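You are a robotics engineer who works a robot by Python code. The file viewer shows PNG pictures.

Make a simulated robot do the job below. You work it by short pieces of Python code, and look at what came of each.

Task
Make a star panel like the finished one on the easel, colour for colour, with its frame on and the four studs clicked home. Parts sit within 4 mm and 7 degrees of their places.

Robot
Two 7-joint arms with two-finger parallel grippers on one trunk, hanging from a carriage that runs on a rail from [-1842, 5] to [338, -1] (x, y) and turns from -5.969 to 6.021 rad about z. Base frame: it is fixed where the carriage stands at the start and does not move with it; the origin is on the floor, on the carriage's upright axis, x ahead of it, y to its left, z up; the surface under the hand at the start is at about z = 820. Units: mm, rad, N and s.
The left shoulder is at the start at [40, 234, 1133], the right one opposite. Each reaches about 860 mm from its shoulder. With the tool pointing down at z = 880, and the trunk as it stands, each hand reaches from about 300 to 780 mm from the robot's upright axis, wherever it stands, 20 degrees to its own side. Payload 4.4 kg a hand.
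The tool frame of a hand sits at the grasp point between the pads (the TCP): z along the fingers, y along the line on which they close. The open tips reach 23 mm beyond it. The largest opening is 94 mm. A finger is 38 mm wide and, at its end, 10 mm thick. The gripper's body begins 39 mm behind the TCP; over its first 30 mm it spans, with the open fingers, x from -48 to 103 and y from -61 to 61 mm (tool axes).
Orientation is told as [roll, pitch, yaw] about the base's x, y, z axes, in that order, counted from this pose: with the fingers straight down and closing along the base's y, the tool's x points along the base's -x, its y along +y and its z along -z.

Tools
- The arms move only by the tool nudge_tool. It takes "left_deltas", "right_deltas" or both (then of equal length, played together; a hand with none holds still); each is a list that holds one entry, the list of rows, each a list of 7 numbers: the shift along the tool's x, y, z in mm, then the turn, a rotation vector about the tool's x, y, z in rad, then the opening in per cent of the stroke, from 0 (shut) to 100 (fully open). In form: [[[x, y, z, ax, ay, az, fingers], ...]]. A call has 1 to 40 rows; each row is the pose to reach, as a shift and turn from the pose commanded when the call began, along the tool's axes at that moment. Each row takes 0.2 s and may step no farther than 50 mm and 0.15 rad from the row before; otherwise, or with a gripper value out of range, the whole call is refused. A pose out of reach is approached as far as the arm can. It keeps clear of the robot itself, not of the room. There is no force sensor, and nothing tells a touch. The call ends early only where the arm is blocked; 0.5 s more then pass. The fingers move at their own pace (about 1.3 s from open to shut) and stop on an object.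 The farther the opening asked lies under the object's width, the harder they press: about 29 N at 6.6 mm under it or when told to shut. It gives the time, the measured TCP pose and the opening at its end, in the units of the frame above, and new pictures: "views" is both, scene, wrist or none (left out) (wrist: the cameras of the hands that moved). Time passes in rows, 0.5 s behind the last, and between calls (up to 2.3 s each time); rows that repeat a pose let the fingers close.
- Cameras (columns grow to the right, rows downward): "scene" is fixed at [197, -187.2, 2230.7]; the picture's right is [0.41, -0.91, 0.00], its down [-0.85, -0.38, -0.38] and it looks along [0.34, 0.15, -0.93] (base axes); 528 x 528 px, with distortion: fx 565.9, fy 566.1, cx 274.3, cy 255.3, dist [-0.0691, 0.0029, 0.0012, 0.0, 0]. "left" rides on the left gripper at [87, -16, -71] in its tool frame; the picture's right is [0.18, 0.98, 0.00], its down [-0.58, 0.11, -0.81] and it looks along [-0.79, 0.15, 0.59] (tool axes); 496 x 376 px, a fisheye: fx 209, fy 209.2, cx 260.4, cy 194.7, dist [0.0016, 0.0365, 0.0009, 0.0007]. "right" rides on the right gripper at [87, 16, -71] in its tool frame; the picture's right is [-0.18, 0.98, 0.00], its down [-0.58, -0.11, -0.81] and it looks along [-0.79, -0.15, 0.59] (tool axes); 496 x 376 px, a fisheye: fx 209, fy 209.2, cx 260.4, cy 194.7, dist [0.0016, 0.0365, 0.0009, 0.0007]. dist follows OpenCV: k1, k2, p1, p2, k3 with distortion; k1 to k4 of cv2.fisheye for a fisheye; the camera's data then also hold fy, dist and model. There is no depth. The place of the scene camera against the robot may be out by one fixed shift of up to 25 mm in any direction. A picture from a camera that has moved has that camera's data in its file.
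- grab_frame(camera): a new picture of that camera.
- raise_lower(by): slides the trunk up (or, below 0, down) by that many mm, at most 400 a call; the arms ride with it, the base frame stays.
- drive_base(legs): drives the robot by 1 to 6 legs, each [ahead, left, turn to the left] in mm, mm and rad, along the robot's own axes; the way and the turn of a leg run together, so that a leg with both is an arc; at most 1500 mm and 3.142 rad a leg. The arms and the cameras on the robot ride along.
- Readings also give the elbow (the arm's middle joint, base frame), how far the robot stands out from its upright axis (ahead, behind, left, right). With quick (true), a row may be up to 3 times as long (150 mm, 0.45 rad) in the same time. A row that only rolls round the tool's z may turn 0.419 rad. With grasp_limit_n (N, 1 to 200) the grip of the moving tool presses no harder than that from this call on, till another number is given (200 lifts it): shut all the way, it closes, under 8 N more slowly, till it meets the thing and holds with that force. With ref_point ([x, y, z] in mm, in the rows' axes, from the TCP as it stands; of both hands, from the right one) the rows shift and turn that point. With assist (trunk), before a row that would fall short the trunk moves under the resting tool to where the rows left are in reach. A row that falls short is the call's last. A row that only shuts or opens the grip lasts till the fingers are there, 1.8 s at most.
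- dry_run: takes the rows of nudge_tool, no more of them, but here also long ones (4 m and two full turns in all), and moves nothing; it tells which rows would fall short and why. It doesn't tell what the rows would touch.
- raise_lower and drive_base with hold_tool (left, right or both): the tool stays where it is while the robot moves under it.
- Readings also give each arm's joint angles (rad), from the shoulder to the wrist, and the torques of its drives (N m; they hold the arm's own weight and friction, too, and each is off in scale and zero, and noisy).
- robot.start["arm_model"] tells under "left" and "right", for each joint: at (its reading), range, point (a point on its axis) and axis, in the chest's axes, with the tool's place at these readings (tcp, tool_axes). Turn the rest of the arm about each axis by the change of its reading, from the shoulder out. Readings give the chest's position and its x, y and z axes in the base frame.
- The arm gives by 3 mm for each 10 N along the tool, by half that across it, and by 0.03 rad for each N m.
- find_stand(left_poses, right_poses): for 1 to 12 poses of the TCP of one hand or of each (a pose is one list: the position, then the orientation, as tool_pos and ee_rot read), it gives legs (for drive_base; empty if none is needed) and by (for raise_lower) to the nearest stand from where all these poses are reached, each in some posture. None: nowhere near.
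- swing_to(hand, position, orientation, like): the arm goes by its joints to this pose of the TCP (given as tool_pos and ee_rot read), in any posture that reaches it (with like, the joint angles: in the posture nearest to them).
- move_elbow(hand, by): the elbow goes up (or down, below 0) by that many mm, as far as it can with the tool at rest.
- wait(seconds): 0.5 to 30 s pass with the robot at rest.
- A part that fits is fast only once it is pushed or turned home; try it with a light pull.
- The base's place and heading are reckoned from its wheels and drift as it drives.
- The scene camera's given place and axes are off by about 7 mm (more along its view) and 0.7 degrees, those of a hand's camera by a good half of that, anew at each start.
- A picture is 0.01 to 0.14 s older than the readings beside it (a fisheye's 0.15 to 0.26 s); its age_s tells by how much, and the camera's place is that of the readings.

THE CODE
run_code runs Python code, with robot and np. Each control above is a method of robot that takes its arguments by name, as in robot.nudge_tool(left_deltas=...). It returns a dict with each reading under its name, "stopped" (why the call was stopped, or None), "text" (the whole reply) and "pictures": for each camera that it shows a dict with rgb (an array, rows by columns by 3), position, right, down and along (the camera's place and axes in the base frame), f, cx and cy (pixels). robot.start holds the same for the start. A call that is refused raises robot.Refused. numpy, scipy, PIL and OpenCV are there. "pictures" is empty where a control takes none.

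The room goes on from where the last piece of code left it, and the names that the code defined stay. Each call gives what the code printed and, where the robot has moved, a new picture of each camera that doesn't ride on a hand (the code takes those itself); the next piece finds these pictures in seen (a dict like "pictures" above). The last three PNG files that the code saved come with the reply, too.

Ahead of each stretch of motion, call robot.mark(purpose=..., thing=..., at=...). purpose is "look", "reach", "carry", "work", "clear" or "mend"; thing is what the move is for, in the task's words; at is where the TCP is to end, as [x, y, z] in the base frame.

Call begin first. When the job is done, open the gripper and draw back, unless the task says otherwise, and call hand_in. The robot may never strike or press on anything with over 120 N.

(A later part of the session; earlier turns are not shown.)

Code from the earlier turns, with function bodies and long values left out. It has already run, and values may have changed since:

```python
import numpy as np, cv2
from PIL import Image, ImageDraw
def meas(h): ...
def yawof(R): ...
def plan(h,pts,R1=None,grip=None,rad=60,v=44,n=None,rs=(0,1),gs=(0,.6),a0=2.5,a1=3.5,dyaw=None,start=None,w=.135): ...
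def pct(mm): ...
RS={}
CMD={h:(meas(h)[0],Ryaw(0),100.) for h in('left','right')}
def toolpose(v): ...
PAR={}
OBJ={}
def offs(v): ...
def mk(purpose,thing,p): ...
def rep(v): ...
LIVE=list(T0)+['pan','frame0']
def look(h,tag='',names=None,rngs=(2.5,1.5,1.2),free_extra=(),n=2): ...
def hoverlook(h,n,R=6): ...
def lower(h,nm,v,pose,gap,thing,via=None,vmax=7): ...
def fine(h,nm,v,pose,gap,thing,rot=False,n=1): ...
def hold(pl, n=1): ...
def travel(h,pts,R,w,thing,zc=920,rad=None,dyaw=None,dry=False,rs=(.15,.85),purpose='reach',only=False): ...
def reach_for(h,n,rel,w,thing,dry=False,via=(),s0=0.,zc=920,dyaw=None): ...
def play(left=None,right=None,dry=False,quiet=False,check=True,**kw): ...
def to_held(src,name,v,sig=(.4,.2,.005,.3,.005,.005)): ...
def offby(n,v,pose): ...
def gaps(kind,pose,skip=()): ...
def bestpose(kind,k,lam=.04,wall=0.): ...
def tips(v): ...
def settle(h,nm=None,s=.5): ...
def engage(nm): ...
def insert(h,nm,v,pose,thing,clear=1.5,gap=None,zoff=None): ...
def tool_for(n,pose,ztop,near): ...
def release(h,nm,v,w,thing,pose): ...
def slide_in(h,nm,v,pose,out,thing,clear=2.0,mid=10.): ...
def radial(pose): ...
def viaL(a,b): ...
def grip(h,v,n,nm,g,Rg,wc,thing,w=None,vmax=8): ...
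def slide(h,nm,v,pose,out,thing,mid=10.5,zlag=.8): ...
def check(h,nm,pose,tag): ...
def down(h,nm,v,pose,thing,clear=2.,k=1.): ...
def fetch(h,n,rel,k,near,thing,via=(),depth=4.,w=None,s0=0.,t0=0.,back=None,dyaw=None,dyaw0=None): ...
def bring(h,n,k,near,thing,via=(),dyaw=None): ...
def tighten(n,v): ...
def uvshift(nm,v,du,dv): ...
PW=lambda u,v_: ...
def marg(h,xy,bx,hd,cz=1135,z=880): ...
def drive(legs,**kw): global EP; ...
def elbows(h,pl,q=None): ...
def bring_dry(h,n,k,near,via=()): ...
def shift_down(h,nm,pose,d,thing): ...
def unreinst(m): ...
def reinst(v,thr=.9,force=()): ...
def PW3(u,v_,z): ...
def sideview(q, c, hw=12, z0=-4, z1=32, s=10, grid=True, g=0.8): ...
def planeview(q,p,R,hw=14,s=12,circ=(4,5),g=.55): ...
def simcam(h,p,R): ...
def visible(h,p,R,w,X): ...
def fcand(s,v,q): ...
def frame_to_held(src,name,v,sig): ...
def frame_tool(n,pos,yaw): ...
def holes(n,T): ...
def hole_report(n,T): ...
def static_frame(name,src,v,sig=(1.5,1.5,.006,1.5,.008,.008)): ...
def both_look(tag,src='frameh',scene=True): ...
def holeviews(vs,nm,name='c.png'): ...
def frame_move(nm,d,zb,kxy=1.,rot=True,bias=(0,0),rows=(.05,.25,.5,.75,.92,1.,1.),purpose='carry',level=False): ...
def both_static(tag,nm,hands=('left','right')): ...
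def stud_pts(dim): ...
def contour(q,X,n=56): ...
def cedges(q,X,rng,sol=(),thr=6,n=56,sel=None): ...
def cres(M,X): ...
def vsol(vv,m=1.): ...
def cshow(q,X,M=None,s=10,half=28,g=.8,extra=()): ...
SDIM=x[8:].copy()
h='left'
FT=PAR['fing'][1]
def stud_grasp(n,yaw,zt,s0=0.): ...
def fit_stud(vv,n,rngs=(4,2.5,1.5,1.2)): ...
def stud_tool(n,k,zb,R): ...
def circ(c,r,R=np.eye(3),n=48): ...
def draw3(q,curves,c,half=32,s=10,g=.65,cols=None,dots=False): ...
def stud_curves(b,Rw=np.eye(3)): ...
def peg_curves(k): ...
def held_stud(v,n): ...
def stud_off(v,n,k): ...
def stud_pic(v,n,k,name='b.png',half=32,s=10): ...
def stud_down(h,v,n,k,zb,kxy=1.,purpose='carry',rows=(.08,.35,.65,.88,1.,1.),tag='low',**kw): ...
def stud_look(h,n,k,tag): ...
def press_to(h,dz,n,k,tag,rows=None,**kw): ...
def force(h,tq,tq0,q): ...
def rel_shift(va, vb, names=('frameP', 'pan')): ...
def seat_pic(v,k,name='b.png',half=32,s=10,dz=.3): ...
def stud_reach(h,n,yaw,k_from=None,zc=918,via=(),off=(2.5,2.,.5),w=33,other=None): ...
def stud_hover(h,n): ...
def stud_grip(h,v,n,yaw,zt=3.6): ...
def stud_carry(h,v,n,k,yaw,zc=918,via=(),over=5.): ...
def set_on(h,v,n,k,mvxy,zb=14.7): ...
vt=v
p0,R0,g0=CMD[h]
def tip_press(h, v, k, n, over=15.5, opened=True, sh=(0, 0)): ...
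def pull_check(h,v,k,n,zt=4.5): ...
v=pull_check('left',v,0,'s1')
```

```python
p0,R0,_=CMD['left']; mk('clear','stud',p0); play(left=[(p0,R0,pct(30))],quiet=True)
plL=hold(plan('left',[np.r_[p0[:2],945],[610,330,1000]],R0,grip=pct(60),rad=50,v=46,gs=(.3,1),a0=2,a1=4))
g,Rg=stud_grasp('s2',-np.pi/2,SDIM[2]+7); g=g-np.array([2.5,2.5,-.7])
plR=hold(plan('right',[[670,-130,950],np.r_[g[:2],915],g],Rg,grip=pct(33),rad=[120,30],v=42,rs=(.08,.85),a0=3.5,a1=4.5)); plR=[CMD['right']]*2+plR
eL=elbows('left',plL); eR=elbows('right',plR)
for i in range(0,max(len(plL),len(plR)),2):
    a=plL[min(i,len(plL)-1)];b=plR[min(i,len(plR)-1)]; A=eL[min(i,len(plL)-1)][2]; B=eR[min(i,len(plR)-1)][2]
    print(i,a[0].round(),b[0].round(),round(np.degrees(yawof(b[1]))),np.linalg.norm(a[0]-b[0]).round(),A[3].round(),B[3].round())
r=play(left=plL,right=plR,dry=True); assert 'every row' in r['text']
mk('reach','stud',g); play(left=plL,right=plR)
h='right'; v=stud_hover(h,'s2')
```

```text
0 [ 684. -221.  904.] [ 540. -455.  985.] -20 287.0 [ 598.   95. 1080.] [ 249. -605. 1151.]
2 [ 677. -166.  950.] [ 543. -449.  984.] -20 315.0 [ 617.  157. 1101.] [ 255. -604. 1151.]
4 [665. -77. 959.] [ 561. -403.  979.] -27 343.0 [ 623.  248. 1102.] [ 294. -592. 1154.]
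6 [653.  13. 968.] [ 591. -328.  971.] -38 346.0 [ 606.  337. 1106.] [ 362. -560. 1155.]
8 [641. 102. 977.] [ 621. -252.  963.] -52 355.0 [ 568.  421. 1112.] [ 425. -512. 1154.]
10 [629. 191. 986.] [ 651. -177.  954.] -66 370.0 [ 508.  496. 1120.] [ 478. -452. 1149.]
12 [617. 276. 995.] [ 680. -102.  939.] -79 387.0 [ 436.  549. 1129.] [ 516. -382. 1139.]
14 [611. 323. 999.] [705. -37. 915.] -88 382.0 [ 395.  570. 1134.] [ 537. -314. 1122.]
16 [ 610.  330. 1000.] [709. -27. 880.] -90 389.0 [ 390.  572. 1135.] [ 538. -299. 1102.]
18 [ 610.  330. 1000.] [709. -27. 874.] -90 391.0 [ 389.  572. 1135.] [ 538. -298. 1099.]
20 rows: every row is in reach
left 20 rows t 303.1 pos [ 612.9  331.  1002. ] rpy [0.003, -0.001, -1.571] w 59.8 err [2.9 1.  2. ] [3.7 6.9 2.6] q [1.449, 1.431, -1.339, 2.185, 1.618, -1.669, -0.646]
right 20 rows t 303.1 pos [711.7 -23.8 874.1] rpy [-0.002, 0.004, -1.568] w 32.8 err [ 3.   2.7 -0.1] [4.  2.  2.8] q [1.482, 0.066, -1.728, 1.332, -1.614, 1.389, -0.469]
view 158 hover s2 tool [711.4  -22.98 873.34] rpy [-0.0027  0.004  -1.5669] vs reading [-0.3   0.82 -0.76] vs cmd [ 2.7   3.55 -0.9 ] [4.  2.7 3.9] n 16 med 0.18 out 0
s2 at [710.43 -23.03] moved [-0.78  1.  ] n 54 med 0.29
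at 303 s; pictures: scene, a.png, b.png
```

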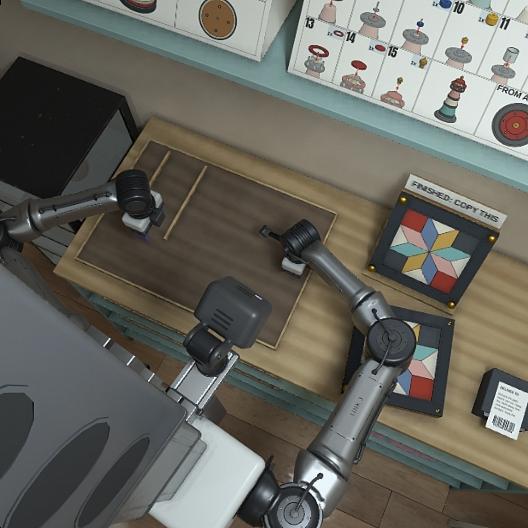

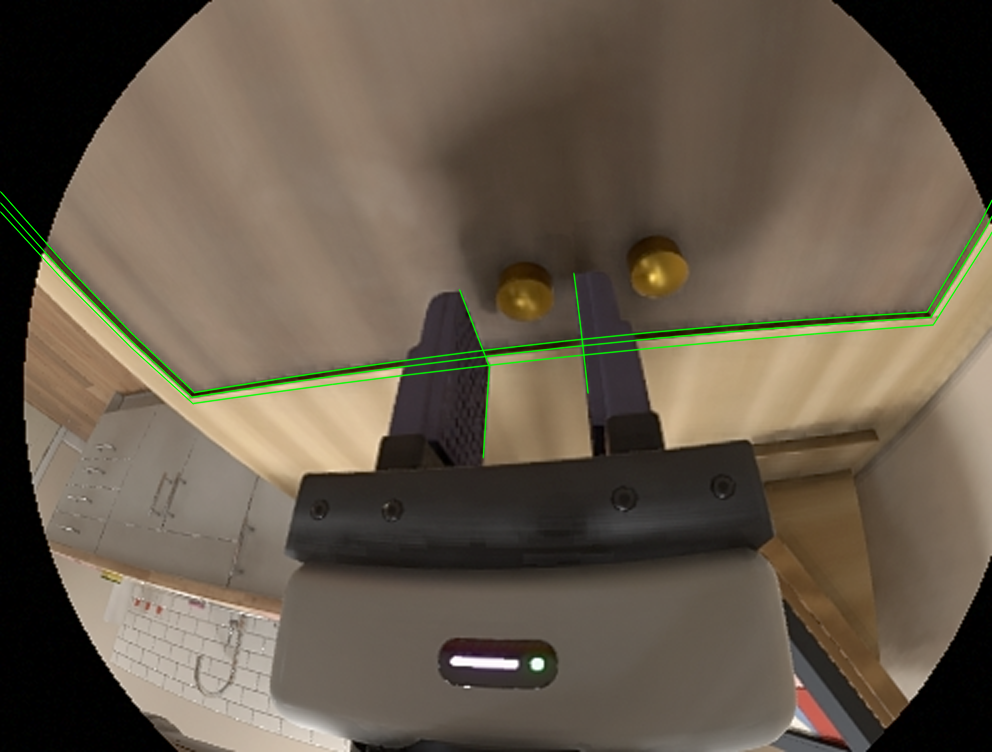

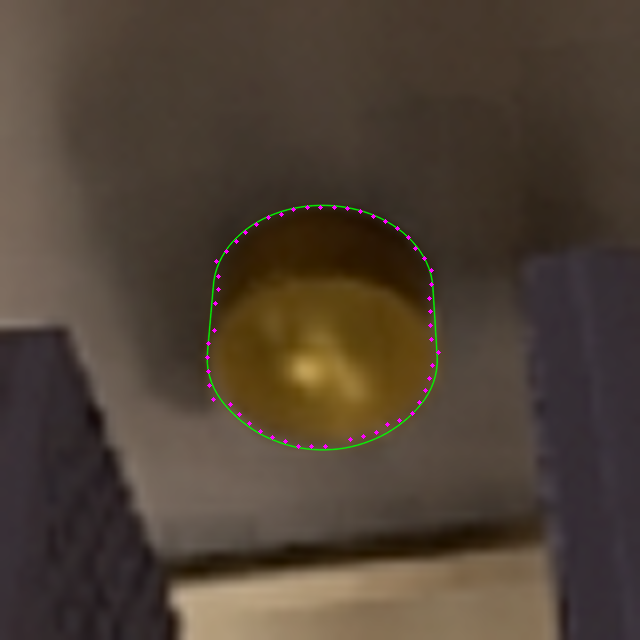

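```python
v=stud_grip(h,v,'s2',-np.pi/2,zt=1.8); assert 18.3<RS['right_gripper_width']<20
Image.open('b.png').save('c.png')
v=stud_carry(h,v,'s2',2,-np.pi/2)
```

```text
right 8 rows t 305.2 pos [709.9 -23.9 852.7] rpy [0.0, -0.003, -1.576] w 18.7 err [ 2.2  2.7 -1.3] [ 1.   2.7 -1.3] q [1.473, 0.058, -1.77, 1.319, -1.618, 1.353, -0.461]
view 159 grip s2 tool [709.89 -23.65 853.13] rpy [-0.     -0.0044 -1.5758] vs reading [-0.01  0.25  0.43] vs cmd [ 2.16  2.93 -0.88] [-0.4  2.8 -1.1] n 16 med 0.6 out 2
s2 at [711.33 -22.87] moved [0.9  0.17] n 26 med 0.29
in tool [ 0.9   1.44 24.76]
20 rows: every row is in reach
right 20 rows t 309.3 pos [ 511.2 -479.1  897. ] rpy [0.004, 0.0, -1.568] w 18.6 err [ 1.7  1.7 -1.6] [-0.4 -1.2  1.7] q [1.573, 1.349, -1.794, 2.032, -1.674, 1.368, -1.051]
view 160 over peg s2 tool [ 511.39 -479.2   898.49] rpy [ 0.0022  0.0008 -1.5685] vs reading [ 0.19 -0.1   1.49] vs cmd [ 1.88  1.65 -0.09] [0.4 0.6 1.2] n 36 med 0.71 out 2
s2 minus peg: world [-0.22 -1.27] tool xy [-1.27 -0.22] bottom over rim 28.39 over frame 14.5
torques [11.75, -3.44, 10.75, -1.4, 0.21, 0.39, 0.01]
at 309 s; pictures: scene, c.png, b.png, a.png
```

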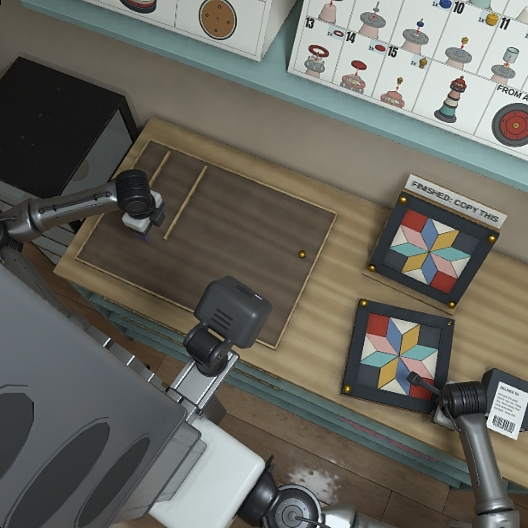

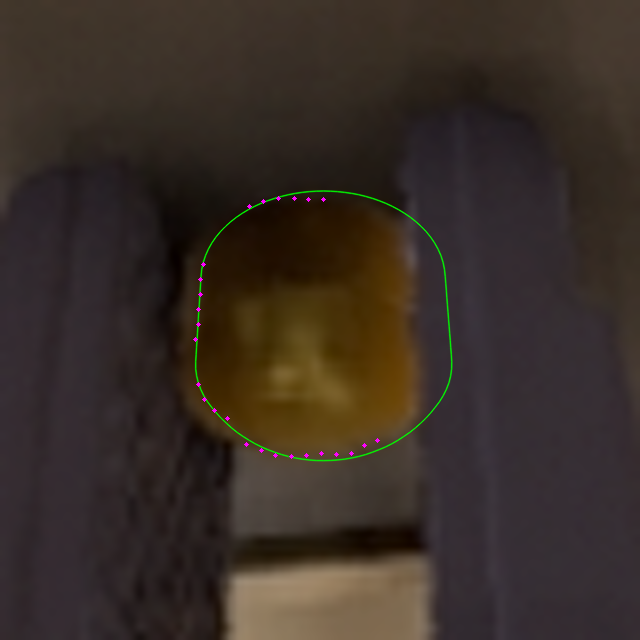

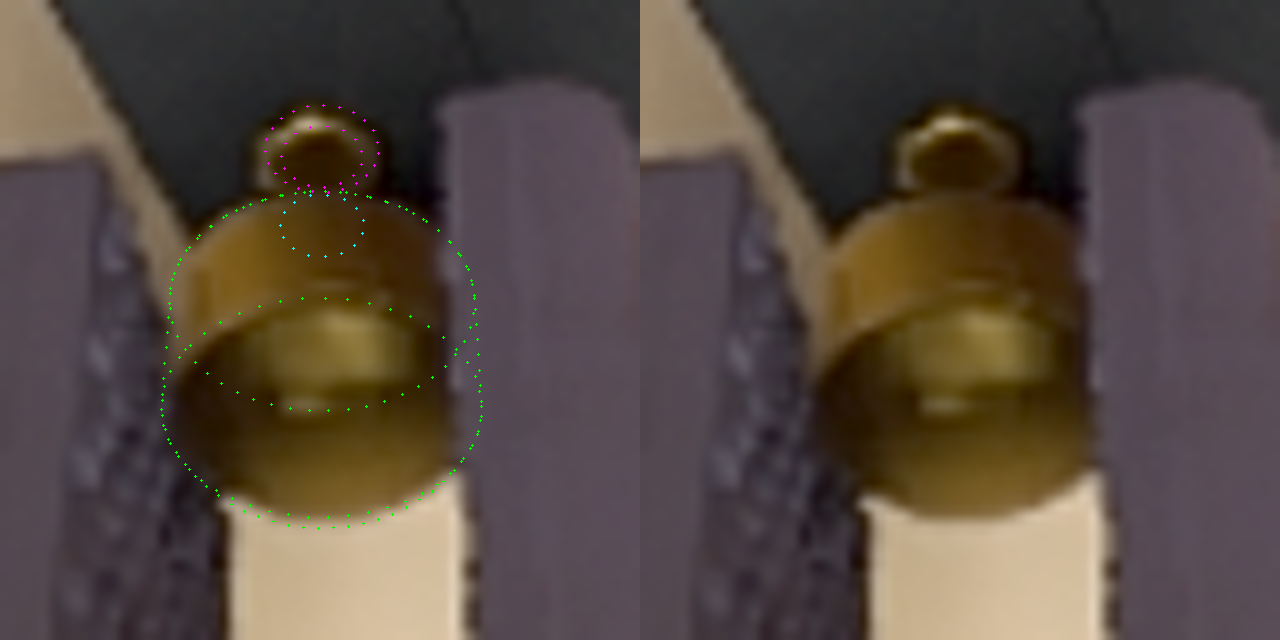

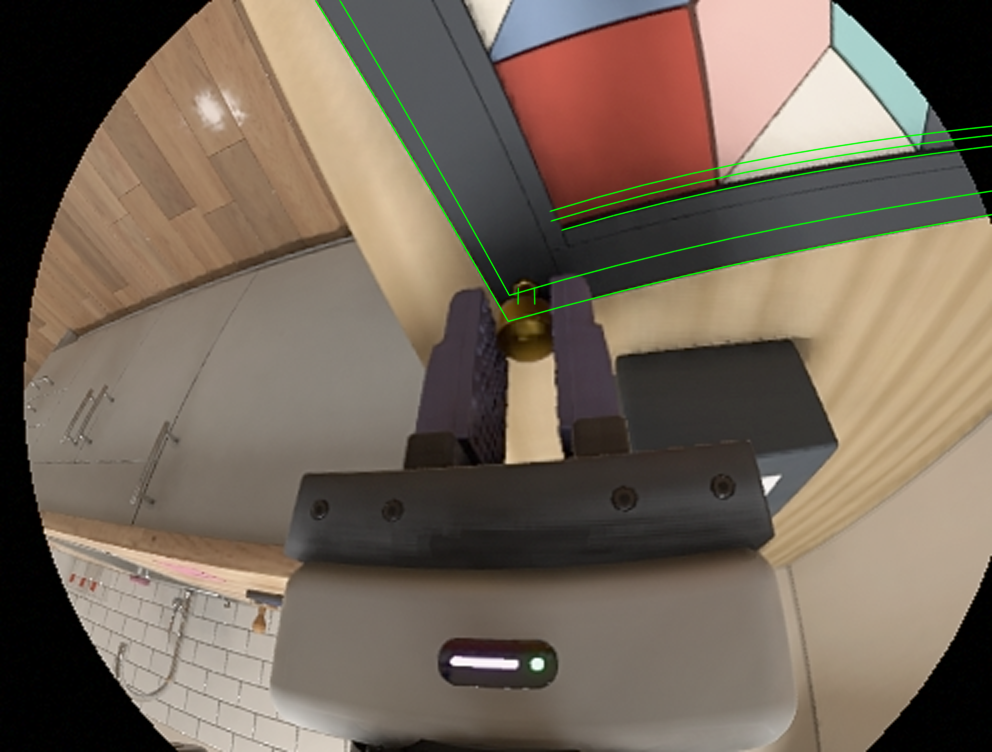

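```python
v=set_on(h,v,'s2',2,[.05,1.35],zb=17.8)
```

```text
right 7 rows t 310.8 pos [ 512.2 -476.7  885.8] rpy [0.004, 0.0, -1.568] w 18.6 err [ 2.6  2.8 -2.2] [-0.4 -1.2  1.7] q [1.552, 1.34, -1.803, 2.028, -1.689, 1.346, -1.044]
view 161 set s2 tool [ 511.56 -477.48  887.61] rpy [ 0.0023  0.0015 -1.5684] vs reading [-0.64 -0.78  1.81] vs cmd [ 2.    2.02 -0.39] [1.1 0.5 1.3] n 32 med 0.97 out 2
s2 minus peg: world [-0.05  0.47] tool xy [ 0.47 -0.05] bottom over rim 17.51 over frame 3.61
gave way: seen [ 0.1  0.4 -0.3] read [ 1.   1.1 -0.6] force (array([-3.4, -1.4,  1.3]), -1.0)
at 311 s; pictures: scene, b.png
```

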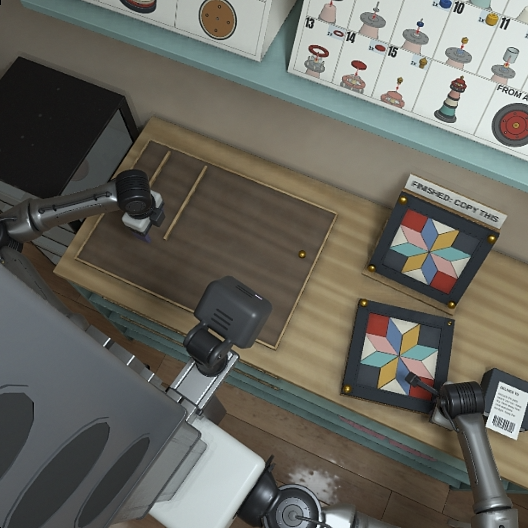

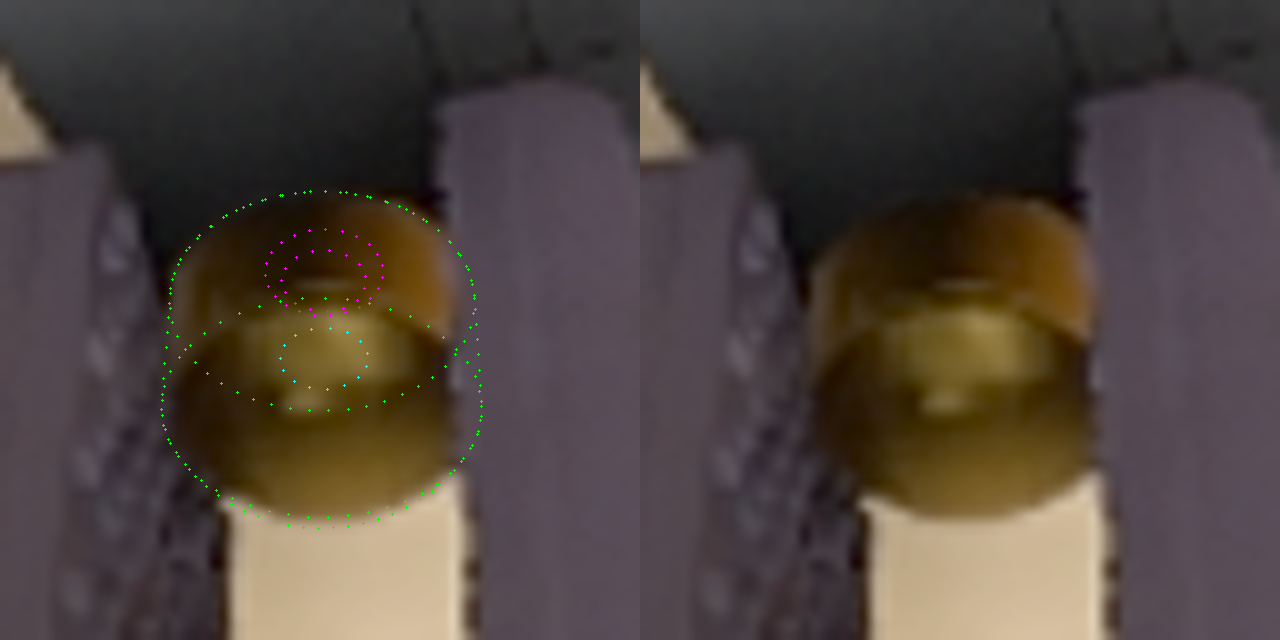

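```python
v=tip_press(h,v,2,'s2',opened=False,over=15.)
```

```text
right 13 rows t 314.8 pos [ 511.6 -478.4  897.2] rpy [0.003, 0.003, -1.569] w 0.0 err [ 2.   1.1 14.1] [ 2.6 -0.2  0.7] q [1.555, 1.346, -1.778, 2.035, -1.674, 1.368, -1.045]
view 162 tip press s2 tool [ 511.73 -477.91  898.8 ] rpy [ 0.0017  0.0031 -1.5676] vs reading [0.13 0.49 1.6 ] vs cmd [ 2.17  1.59 15.7 ] [2.8 1.1 2.2] n 34 med 0.78 out 0
tip minus dome [ 0.1  -0.82  1.09] gave [ 0.2 -0.4 16.1] force (array([ 11.5,  -2.6, -38.7]), -31.3)
at 315 s; pictures: scene, c.png
```

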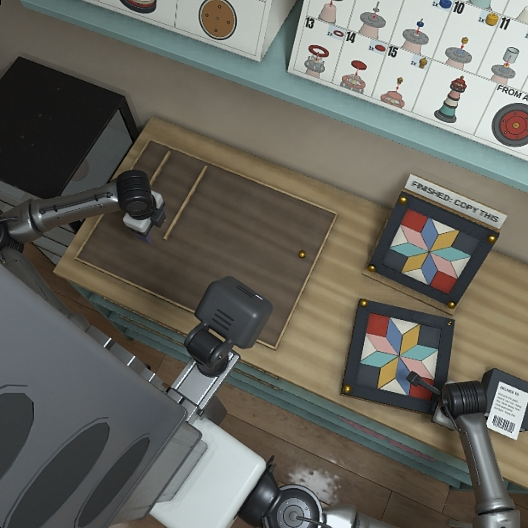

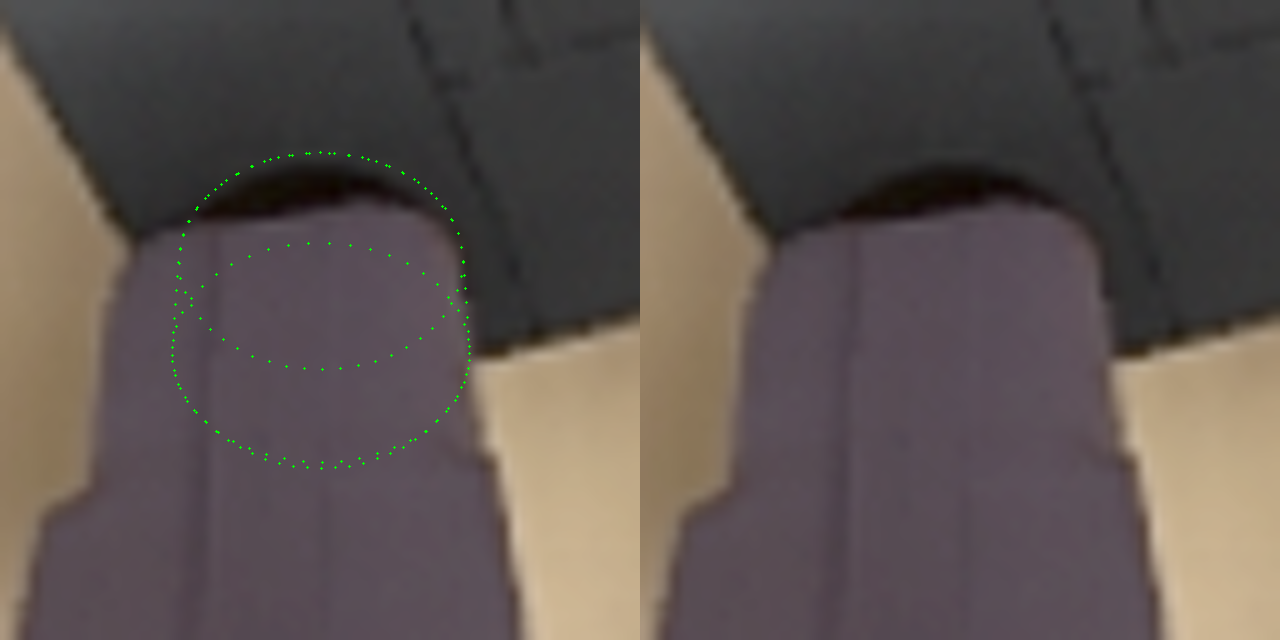

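```python
v=pull_check(h,v,2,'s2',zt=5.)
```

```text
right 8 rows t 317.6 pos [ 511.2 -477.6  886.5] rpy [-0.002, 0.001, -1.57] w 18.9 err [ 1.6  1.9 -1.1] [ 0.6  4.8 -0.3] q [1.532, 1.342, -1.78, 2.026, -1.689, 1.353, -1.045]
view 163 regrip s2 tool [ 511.24 -477.2   887.9 ] rpy [-0.0026  0.0014 -1.568 ] vs reading [0.04 0.4  1.4 ] vs cmd [1.68 2.3  0.33] [1.1 5.3 1.7] n 32 med 0.81 out 2
right 3 rows t 318.3 pos [ 511.2 -477.5  886.5] rpy [-0.002, -0.001, -1.57] w 18.9 err [ 1.6  2.  -4.1] [-1.4  4.8 -0.3] q [1.532, 1.342, -1.78, 2.026, -1.689, 1.353, -1.045]
view 164 pull s2 tool [ 511.24 -477.16  887.95] rpy [-0.0025  0.0001 -1.568 ] vs reading [0.04 0.34 1.45] vs cmd [ 1.69  2.34 -2.62] [-0.2  5.3  1.8] n 32 med 0.86 out 2
pull (array([-2.7,  0.4,  6. ]), 4.2) hand rose by (read) 0.0
view shift [0.   0.04 0.05] turn [-1.3 -0.   0. ]
at 318 s; pictures: scene, b.png
```

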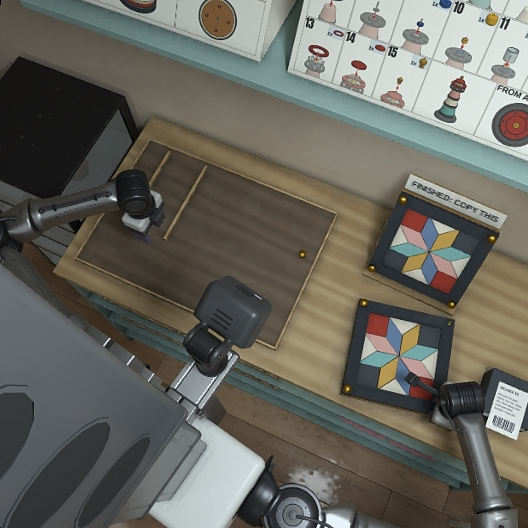

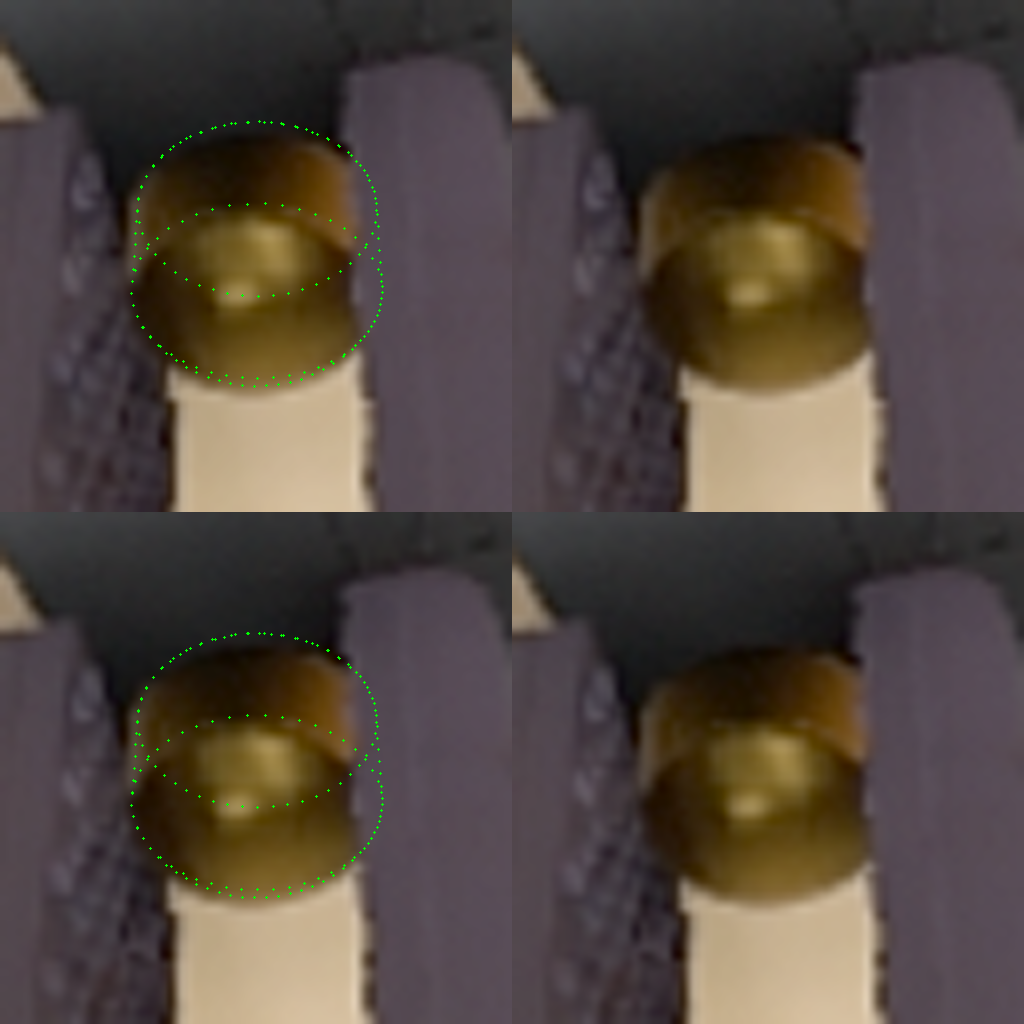

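```python
v=stud_reach(h,'s3',-np.pi/2,k_from=2,off=(2.7,3.,-.7))
```

```text
18 rows: every row is in reach
right 18 rows t 322.8 pos [757.3 -21.  873.6] rpy [-0.002, -0.001, -1.57] w 32.6 err [ 2.4  0.5 -0.6] [-1.   2.   0.8] q [1.489, -0.028, -1.737, 1.079, -1.567, 1.388, -0.632]
view 165 hover s3 tool [756.88 -20.51 874.23] rpy [-0.0015 -0.0009 -1.5696] vs reading [-0.42  0.49  0.63] vs cmd [ 1.94  1.03 -0.01] [-0.9  1.5  1.2] n 16 med 0.22 out 1
s3 at [757.48 -18.47] moved [-0.16  0.07] n 45 med 0.21
at 323 s; pictures: scene, a.png, b.png
```

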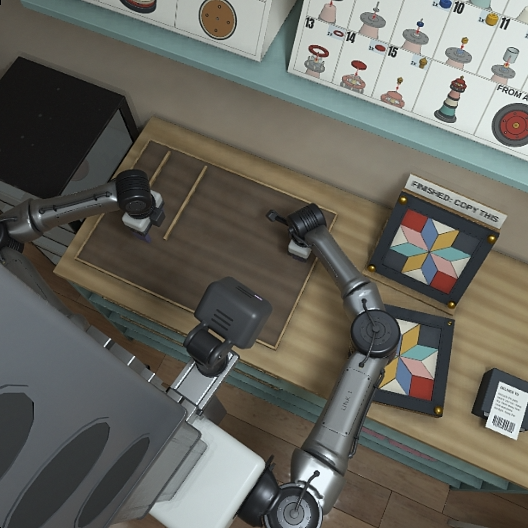

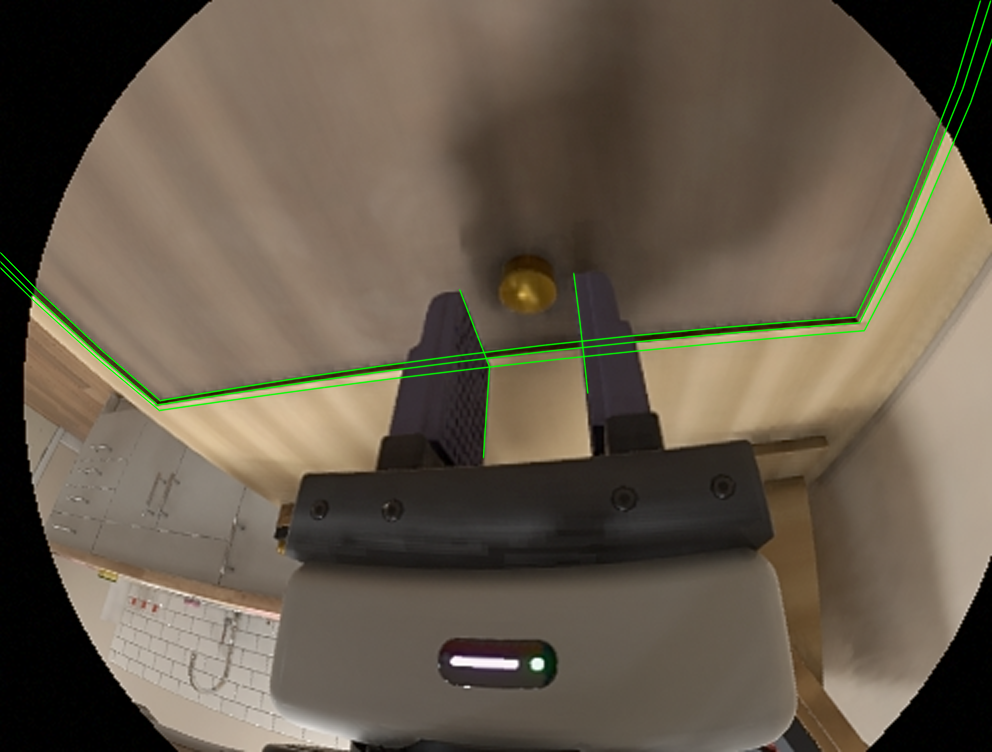

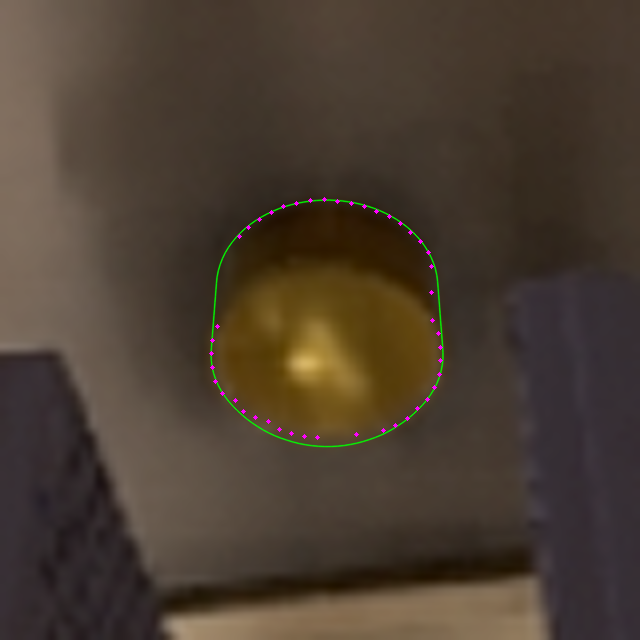

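```python
v=stud_grip(h,v,'s3',-np.pi/2,zt=1.8); assert 18.3<RS['right_gripper_width']<20
Image.open('b.png').save('c.png')
v=stud_carry(h,v,'s3',3,-np.pi/2,via=[np.array([720,-230,922.])],zc=920)
```

```text
right 8 rows t 324.9 pos [757.4 -18.  851.6] rpy [-0.002, -0.001, -1.57] w 18.8 err [ 1.9  1.5 -1.5] [-1.9  3.5  2. ] q [1.454, -0.045, -1.752, 1.044, -1.585, 1.361, -0.642]
view 166 grip s3 tool [757.28 -16.97 851.96] rpy [-0.0013  0.     -1.5693] vs reading [-0.12  1.03  0.36] vs cmd [ 1.73  2.53 -1.17] [-0.8  2.8  2.7] n 16 med 0.96 out 1
s3 at [758.46 -18.18] moved [0.97 0.29] n 24 med 0.34
in tool [-1.21  1.2  23.59]
18 rows: every row is in reach
right 18 rows t 328.6 pos [ 727.7 -433.6  897. ] rpy [0.003, 0.002, -1.576] w 18.8 err [ 0.6  3.1 -0.7] [ 1.1 -0.2 -2.5] q [1.52, 0.759, -1.71, 1.295, -1.559, 1.391, -1.201]
view 167 over peg s3 tool [ 729.29 -433.95  897.08] rpy [ 0.0028  0.0019 -1.5743] vs reading [ 1.59 -0.35  0.08] vs cmd [ 2.19  2.77 -0.61] [ 1.   0.  -0.8] n 94 med 1.21 out 13
s3 minus peg: world [0.51 0.29] tool xy [0.29 0.51] bottom over rim 28.15 over frame 14.26
torques [21.77, -1.81, 10.88, -2.37, 0.24, 0.47, -0.02]
at 329 s; pictures: scene, c.png, b.png, a.png
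```

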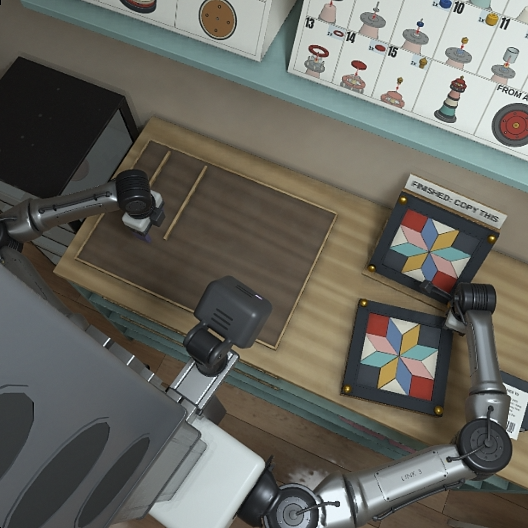

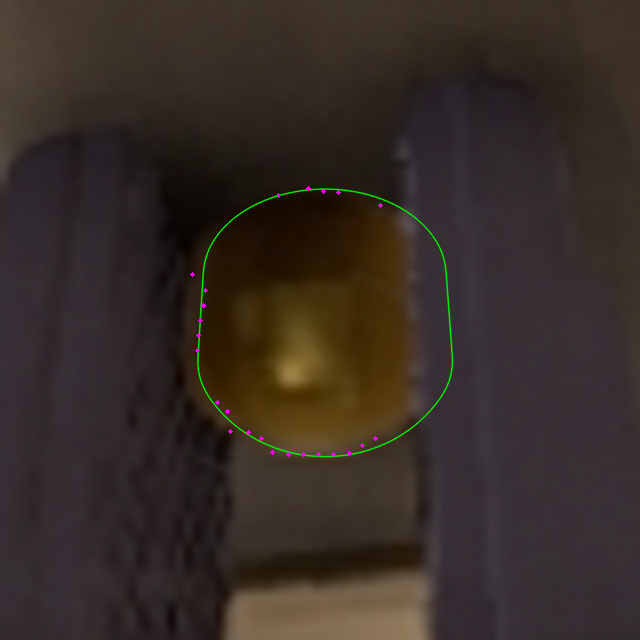

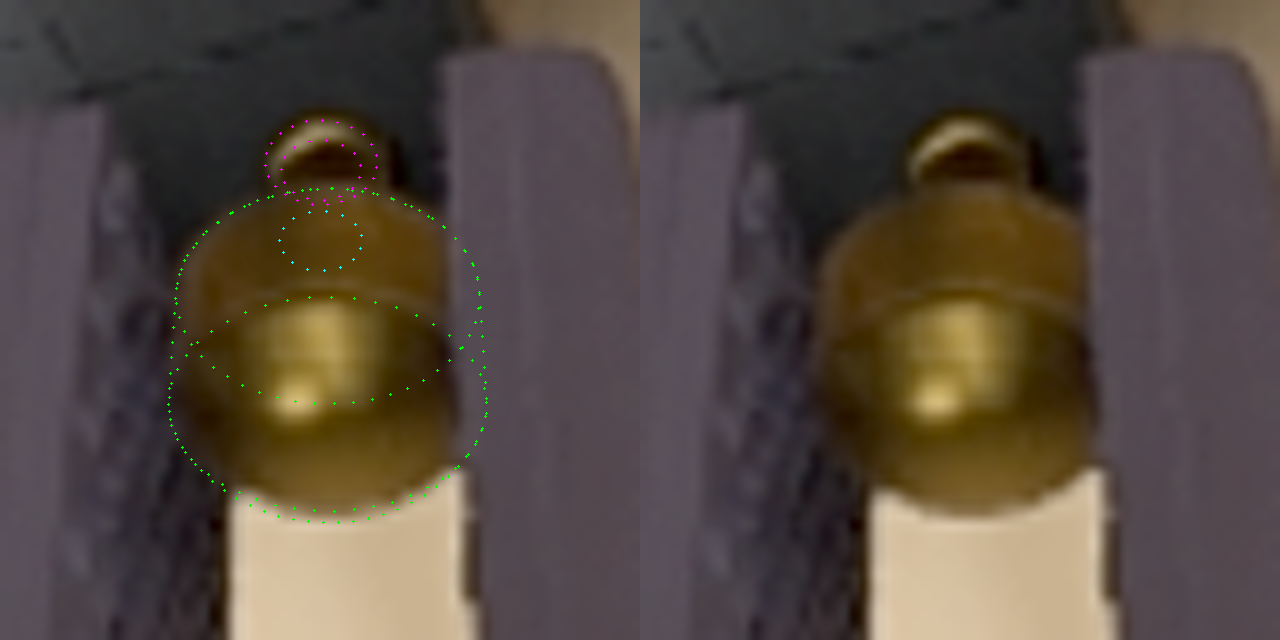

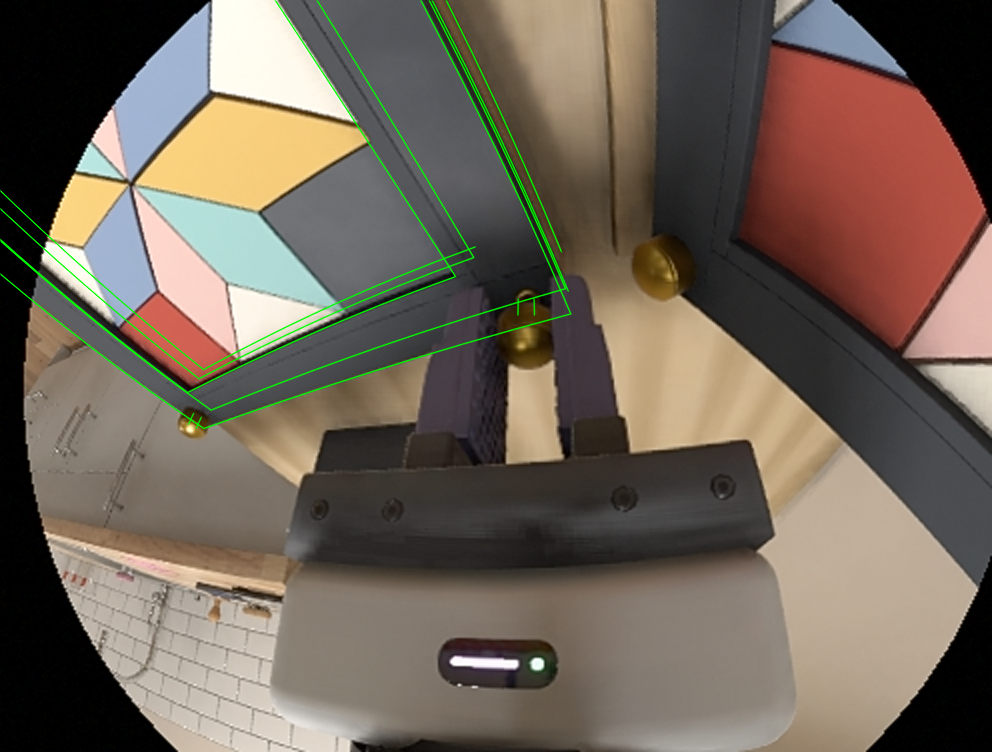

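```python
v=set_on(h,v,'s3',3,[0.,-.4],zb=17.8)
```

```text
right 7 rows t 330.1 pos [ 730.  -436.3  890.2] rpy [0.004, 0.002, -1.576] w 18.8 err [2.9 0.8 2.9] [ 1.1 -1.2 -2.5] q [1.51, 0.757, -1.71, 1.286, -1.562, 1.382, -1.206]
view 168 set s3 tool [ 730.27 -436.32  891.57] rpy [ 0.0034  0.0027 -1.575 ] vs reading [ 0.27 -0.02  1.37] vs cmd [3.17 0.81 4.22] [ 1.9 -0.7 -1.5] n 82 med 1.32 out 9
s3 minus peg: world [ 1.51 -2.06] tool xy [-2.05  1.52] bottom over rim 22.63 over frame 8.74
gave way: seen [ 1.  -2.   4.8] read [ 2.3 -2.3  3.6] force (array([ 2.4,  1.4, -9.6]), -8.5)
at 330 s; pictures: scene, b.png
```

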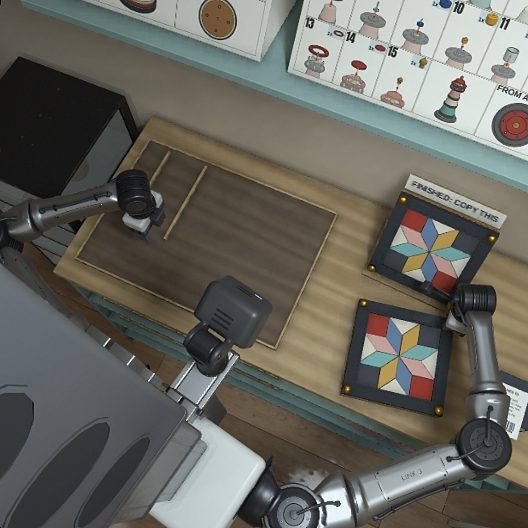

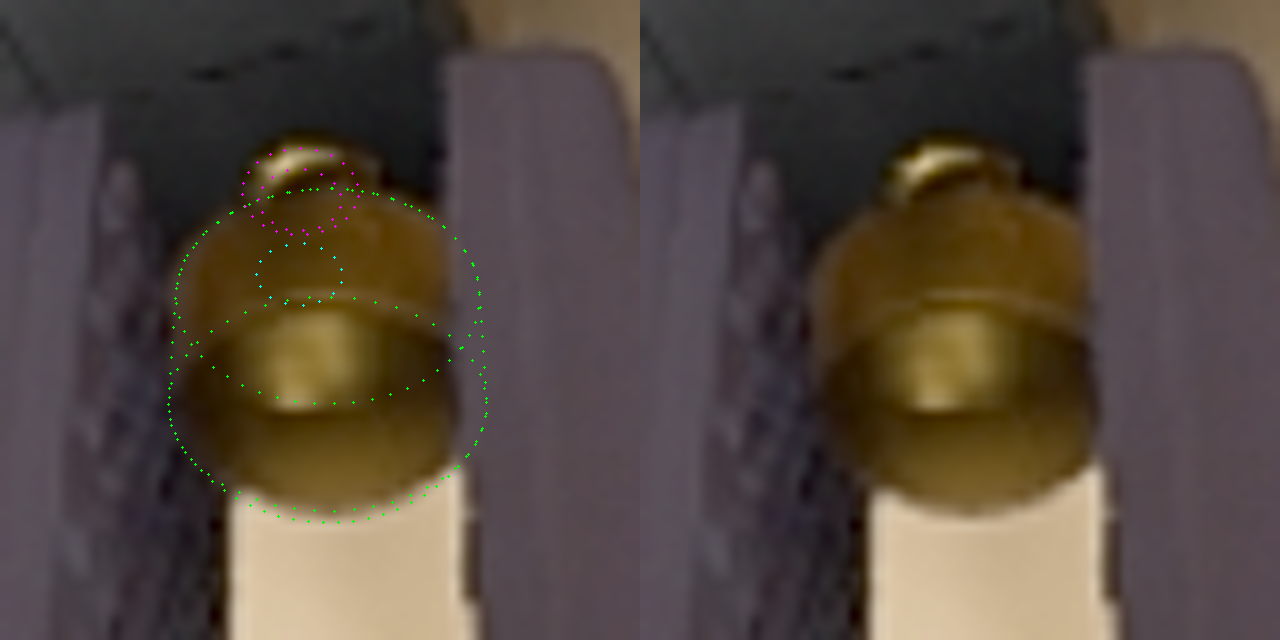

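```python
p0,R0,g0=CMD[h]; tqh=v['tq']; vb_=v; s=np.array([-.9,2.1,0])
rows=[(p0+x,R0,g0) for x in([0,0,2.5],s*.2+[0,0,3.8],s*.65+[0,0,3.8],s+[0,0,3.6],s+[0,0,3.2],s+[0,0,3.2])]
mk('mend','stud',rows[-1][0]); play(right=rows)
v=look(h,'slid s3',LIVE,n=3); rep(v); stud_off(v,'s3',3); stud_pic(v,'s3',3); print(force(h,RS[h+'_joint torques'],tqh,RS[h+'_joint angles']))
```

```text
right 6 rows t 331.4 pos [ 728.5 -434.4  889.6] rpy [0.004, 0.0, -1.576] w 18.8 err [ 2.3  0.6 -0.9] [-0.9 -1.2 -2.5] q [1.51, 0.757, -1.71, 1.295, -1.566, 1.381, -1.197]
view 169 slid s3 tool [ 729.26 -434.13  890.05] rpy [ 0.0035  0.0011 -1.575 ] vs reading [0.76 0.27 0.45] vs cmd [ 3.06  0.9  -0.49] [ 0.2 -0.7 -1.5] n 90 med 1.18 out 13
s3 minus peg: world [0.5 0.1] tool xy [0.1 0.5] bottom over rim 21.12 over frame 7.23
(array([-1.4,  2.2, -0.9]), -1.5)
at 331 s; pictures: scene, b.png
```

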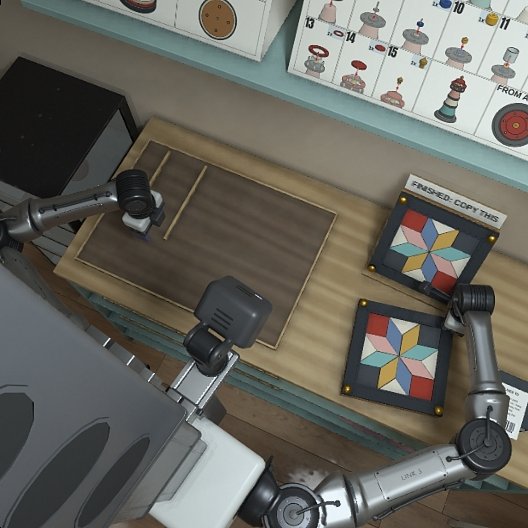

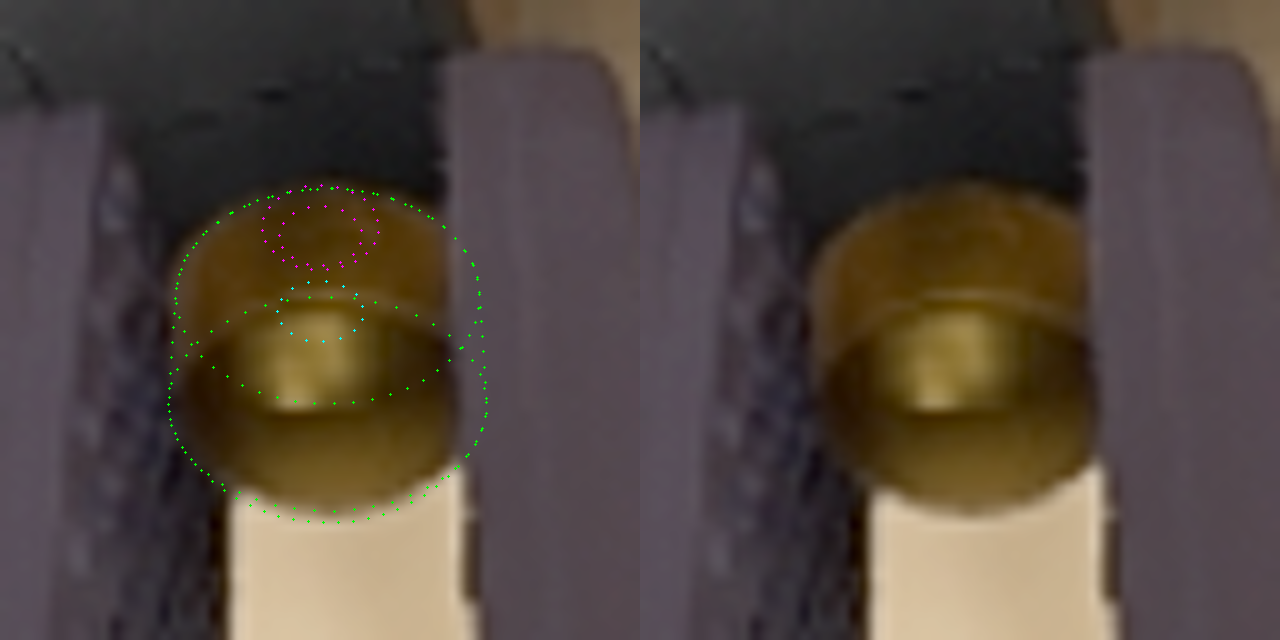

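```python
p0,R0,g0=CMD[h]
mk('carry','stud',p0-[0,0,4]); play(right=[(p0-[0,0,z],R0,g0) for z in(1.2,2.8,4,4)])
v=look(h,'set2 s3',LIVE,n=3); rep(v); stud_off(v,'s3',3); stud_pic(v,'s3',3); print(force(h,RS[h+'_joint torques'],tqh,RS[h+'_joint angles']))
```

```text
right 4 rows t 332.3 pos [ 728.4 -435.4  885.6] rpy [0.004, 0.0, -1.576] w 18.8 err [ 2.2 -0.4 -0.9] [-0.9 -1.2 -2.5] q [1.503, 0.756, -1.712, 1.292, -1.569, 1.375, -1.199]
view 170 set2 s3 tool [ 729.32 -434.14  886.34] rpy [ 0.0033  0.0007 -1.5749] vs reading [0.92 1.26 0.74] vs cmd [ 3.12  0.89 -0.2 ] [-0.2 -0.5 -1.4] n 88 med 1.4 out 13
s3 minus peg: world [0.56 0.08] tool xy [0.08 0.56] bottom over rim 17.41 over frame 3.52
(array([-1.7,  2.8, -0.1]), -0.9)
at 332 s; pictures: scene, b.png
```

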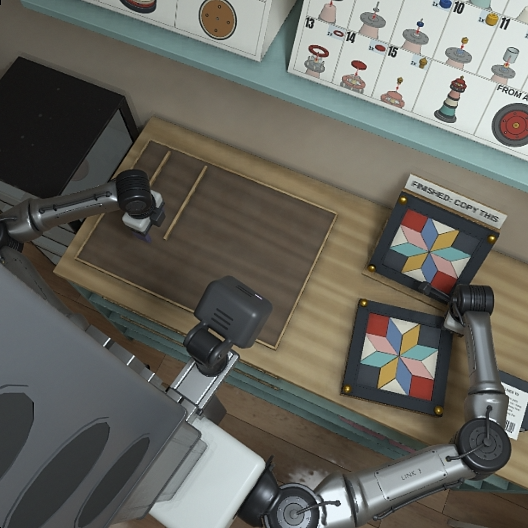

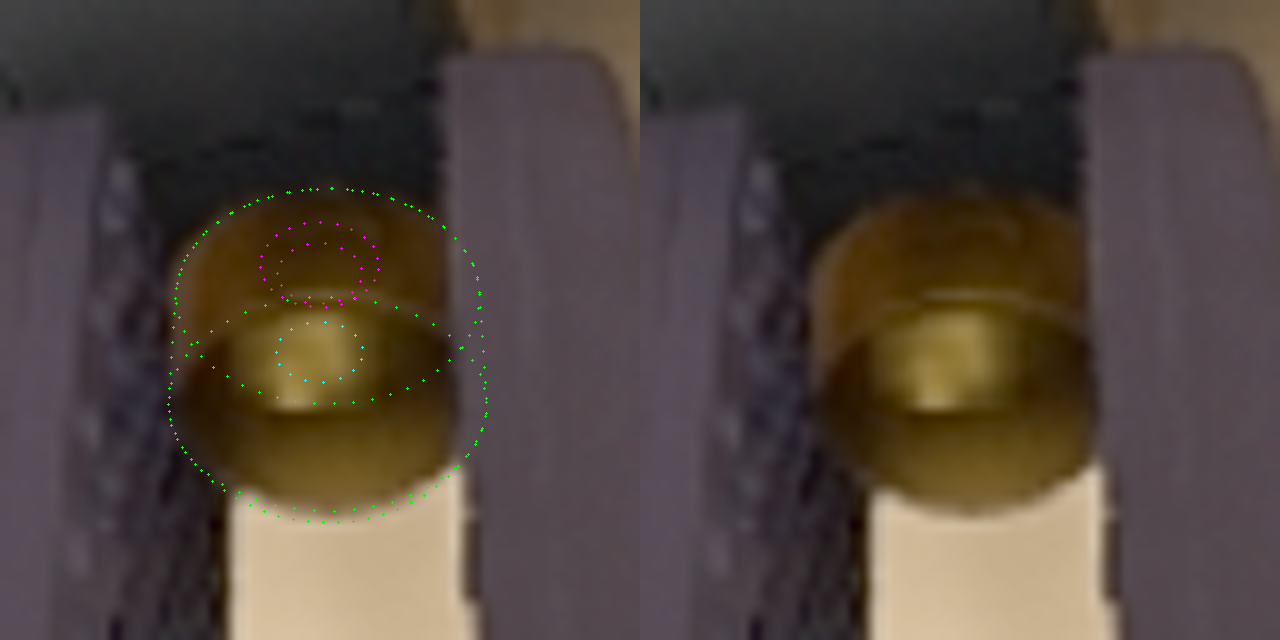

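```python
v=tip_press(h,v,3,'s3',opened=False,over=15.5,sh=(0,-.8))
```

```text
right 13 rows t 336.5 pos [ 727.9 -435.4  897.5] rpy [0.003, 0.004, -1.576] w 0.1 err [ 1.7  0.4 15.1] [ 3.1 -0.2 -2.5] q [1.548, 0.757, -1.744, 1.302, -1.534, 1.382, -1.196]
view 171 tip press s3 tool [ 729.63 -434.31  898.27] rpy [ 0.0028  0.0031 -1.5754] vs reading [1.73 1.09 0.77] vs cmd [ 3.43  1.51 15.85] [ 2.3 -0.  -1.9] n 88 med 1.07 out 10
tip minus dome [0.86 1.17 0.56] gave [ 0.3  0.6 16.1] force (array([ 16. ,  -4. , -32.7]), -25.8)
at 337 s; pictures: scene, c.png
```

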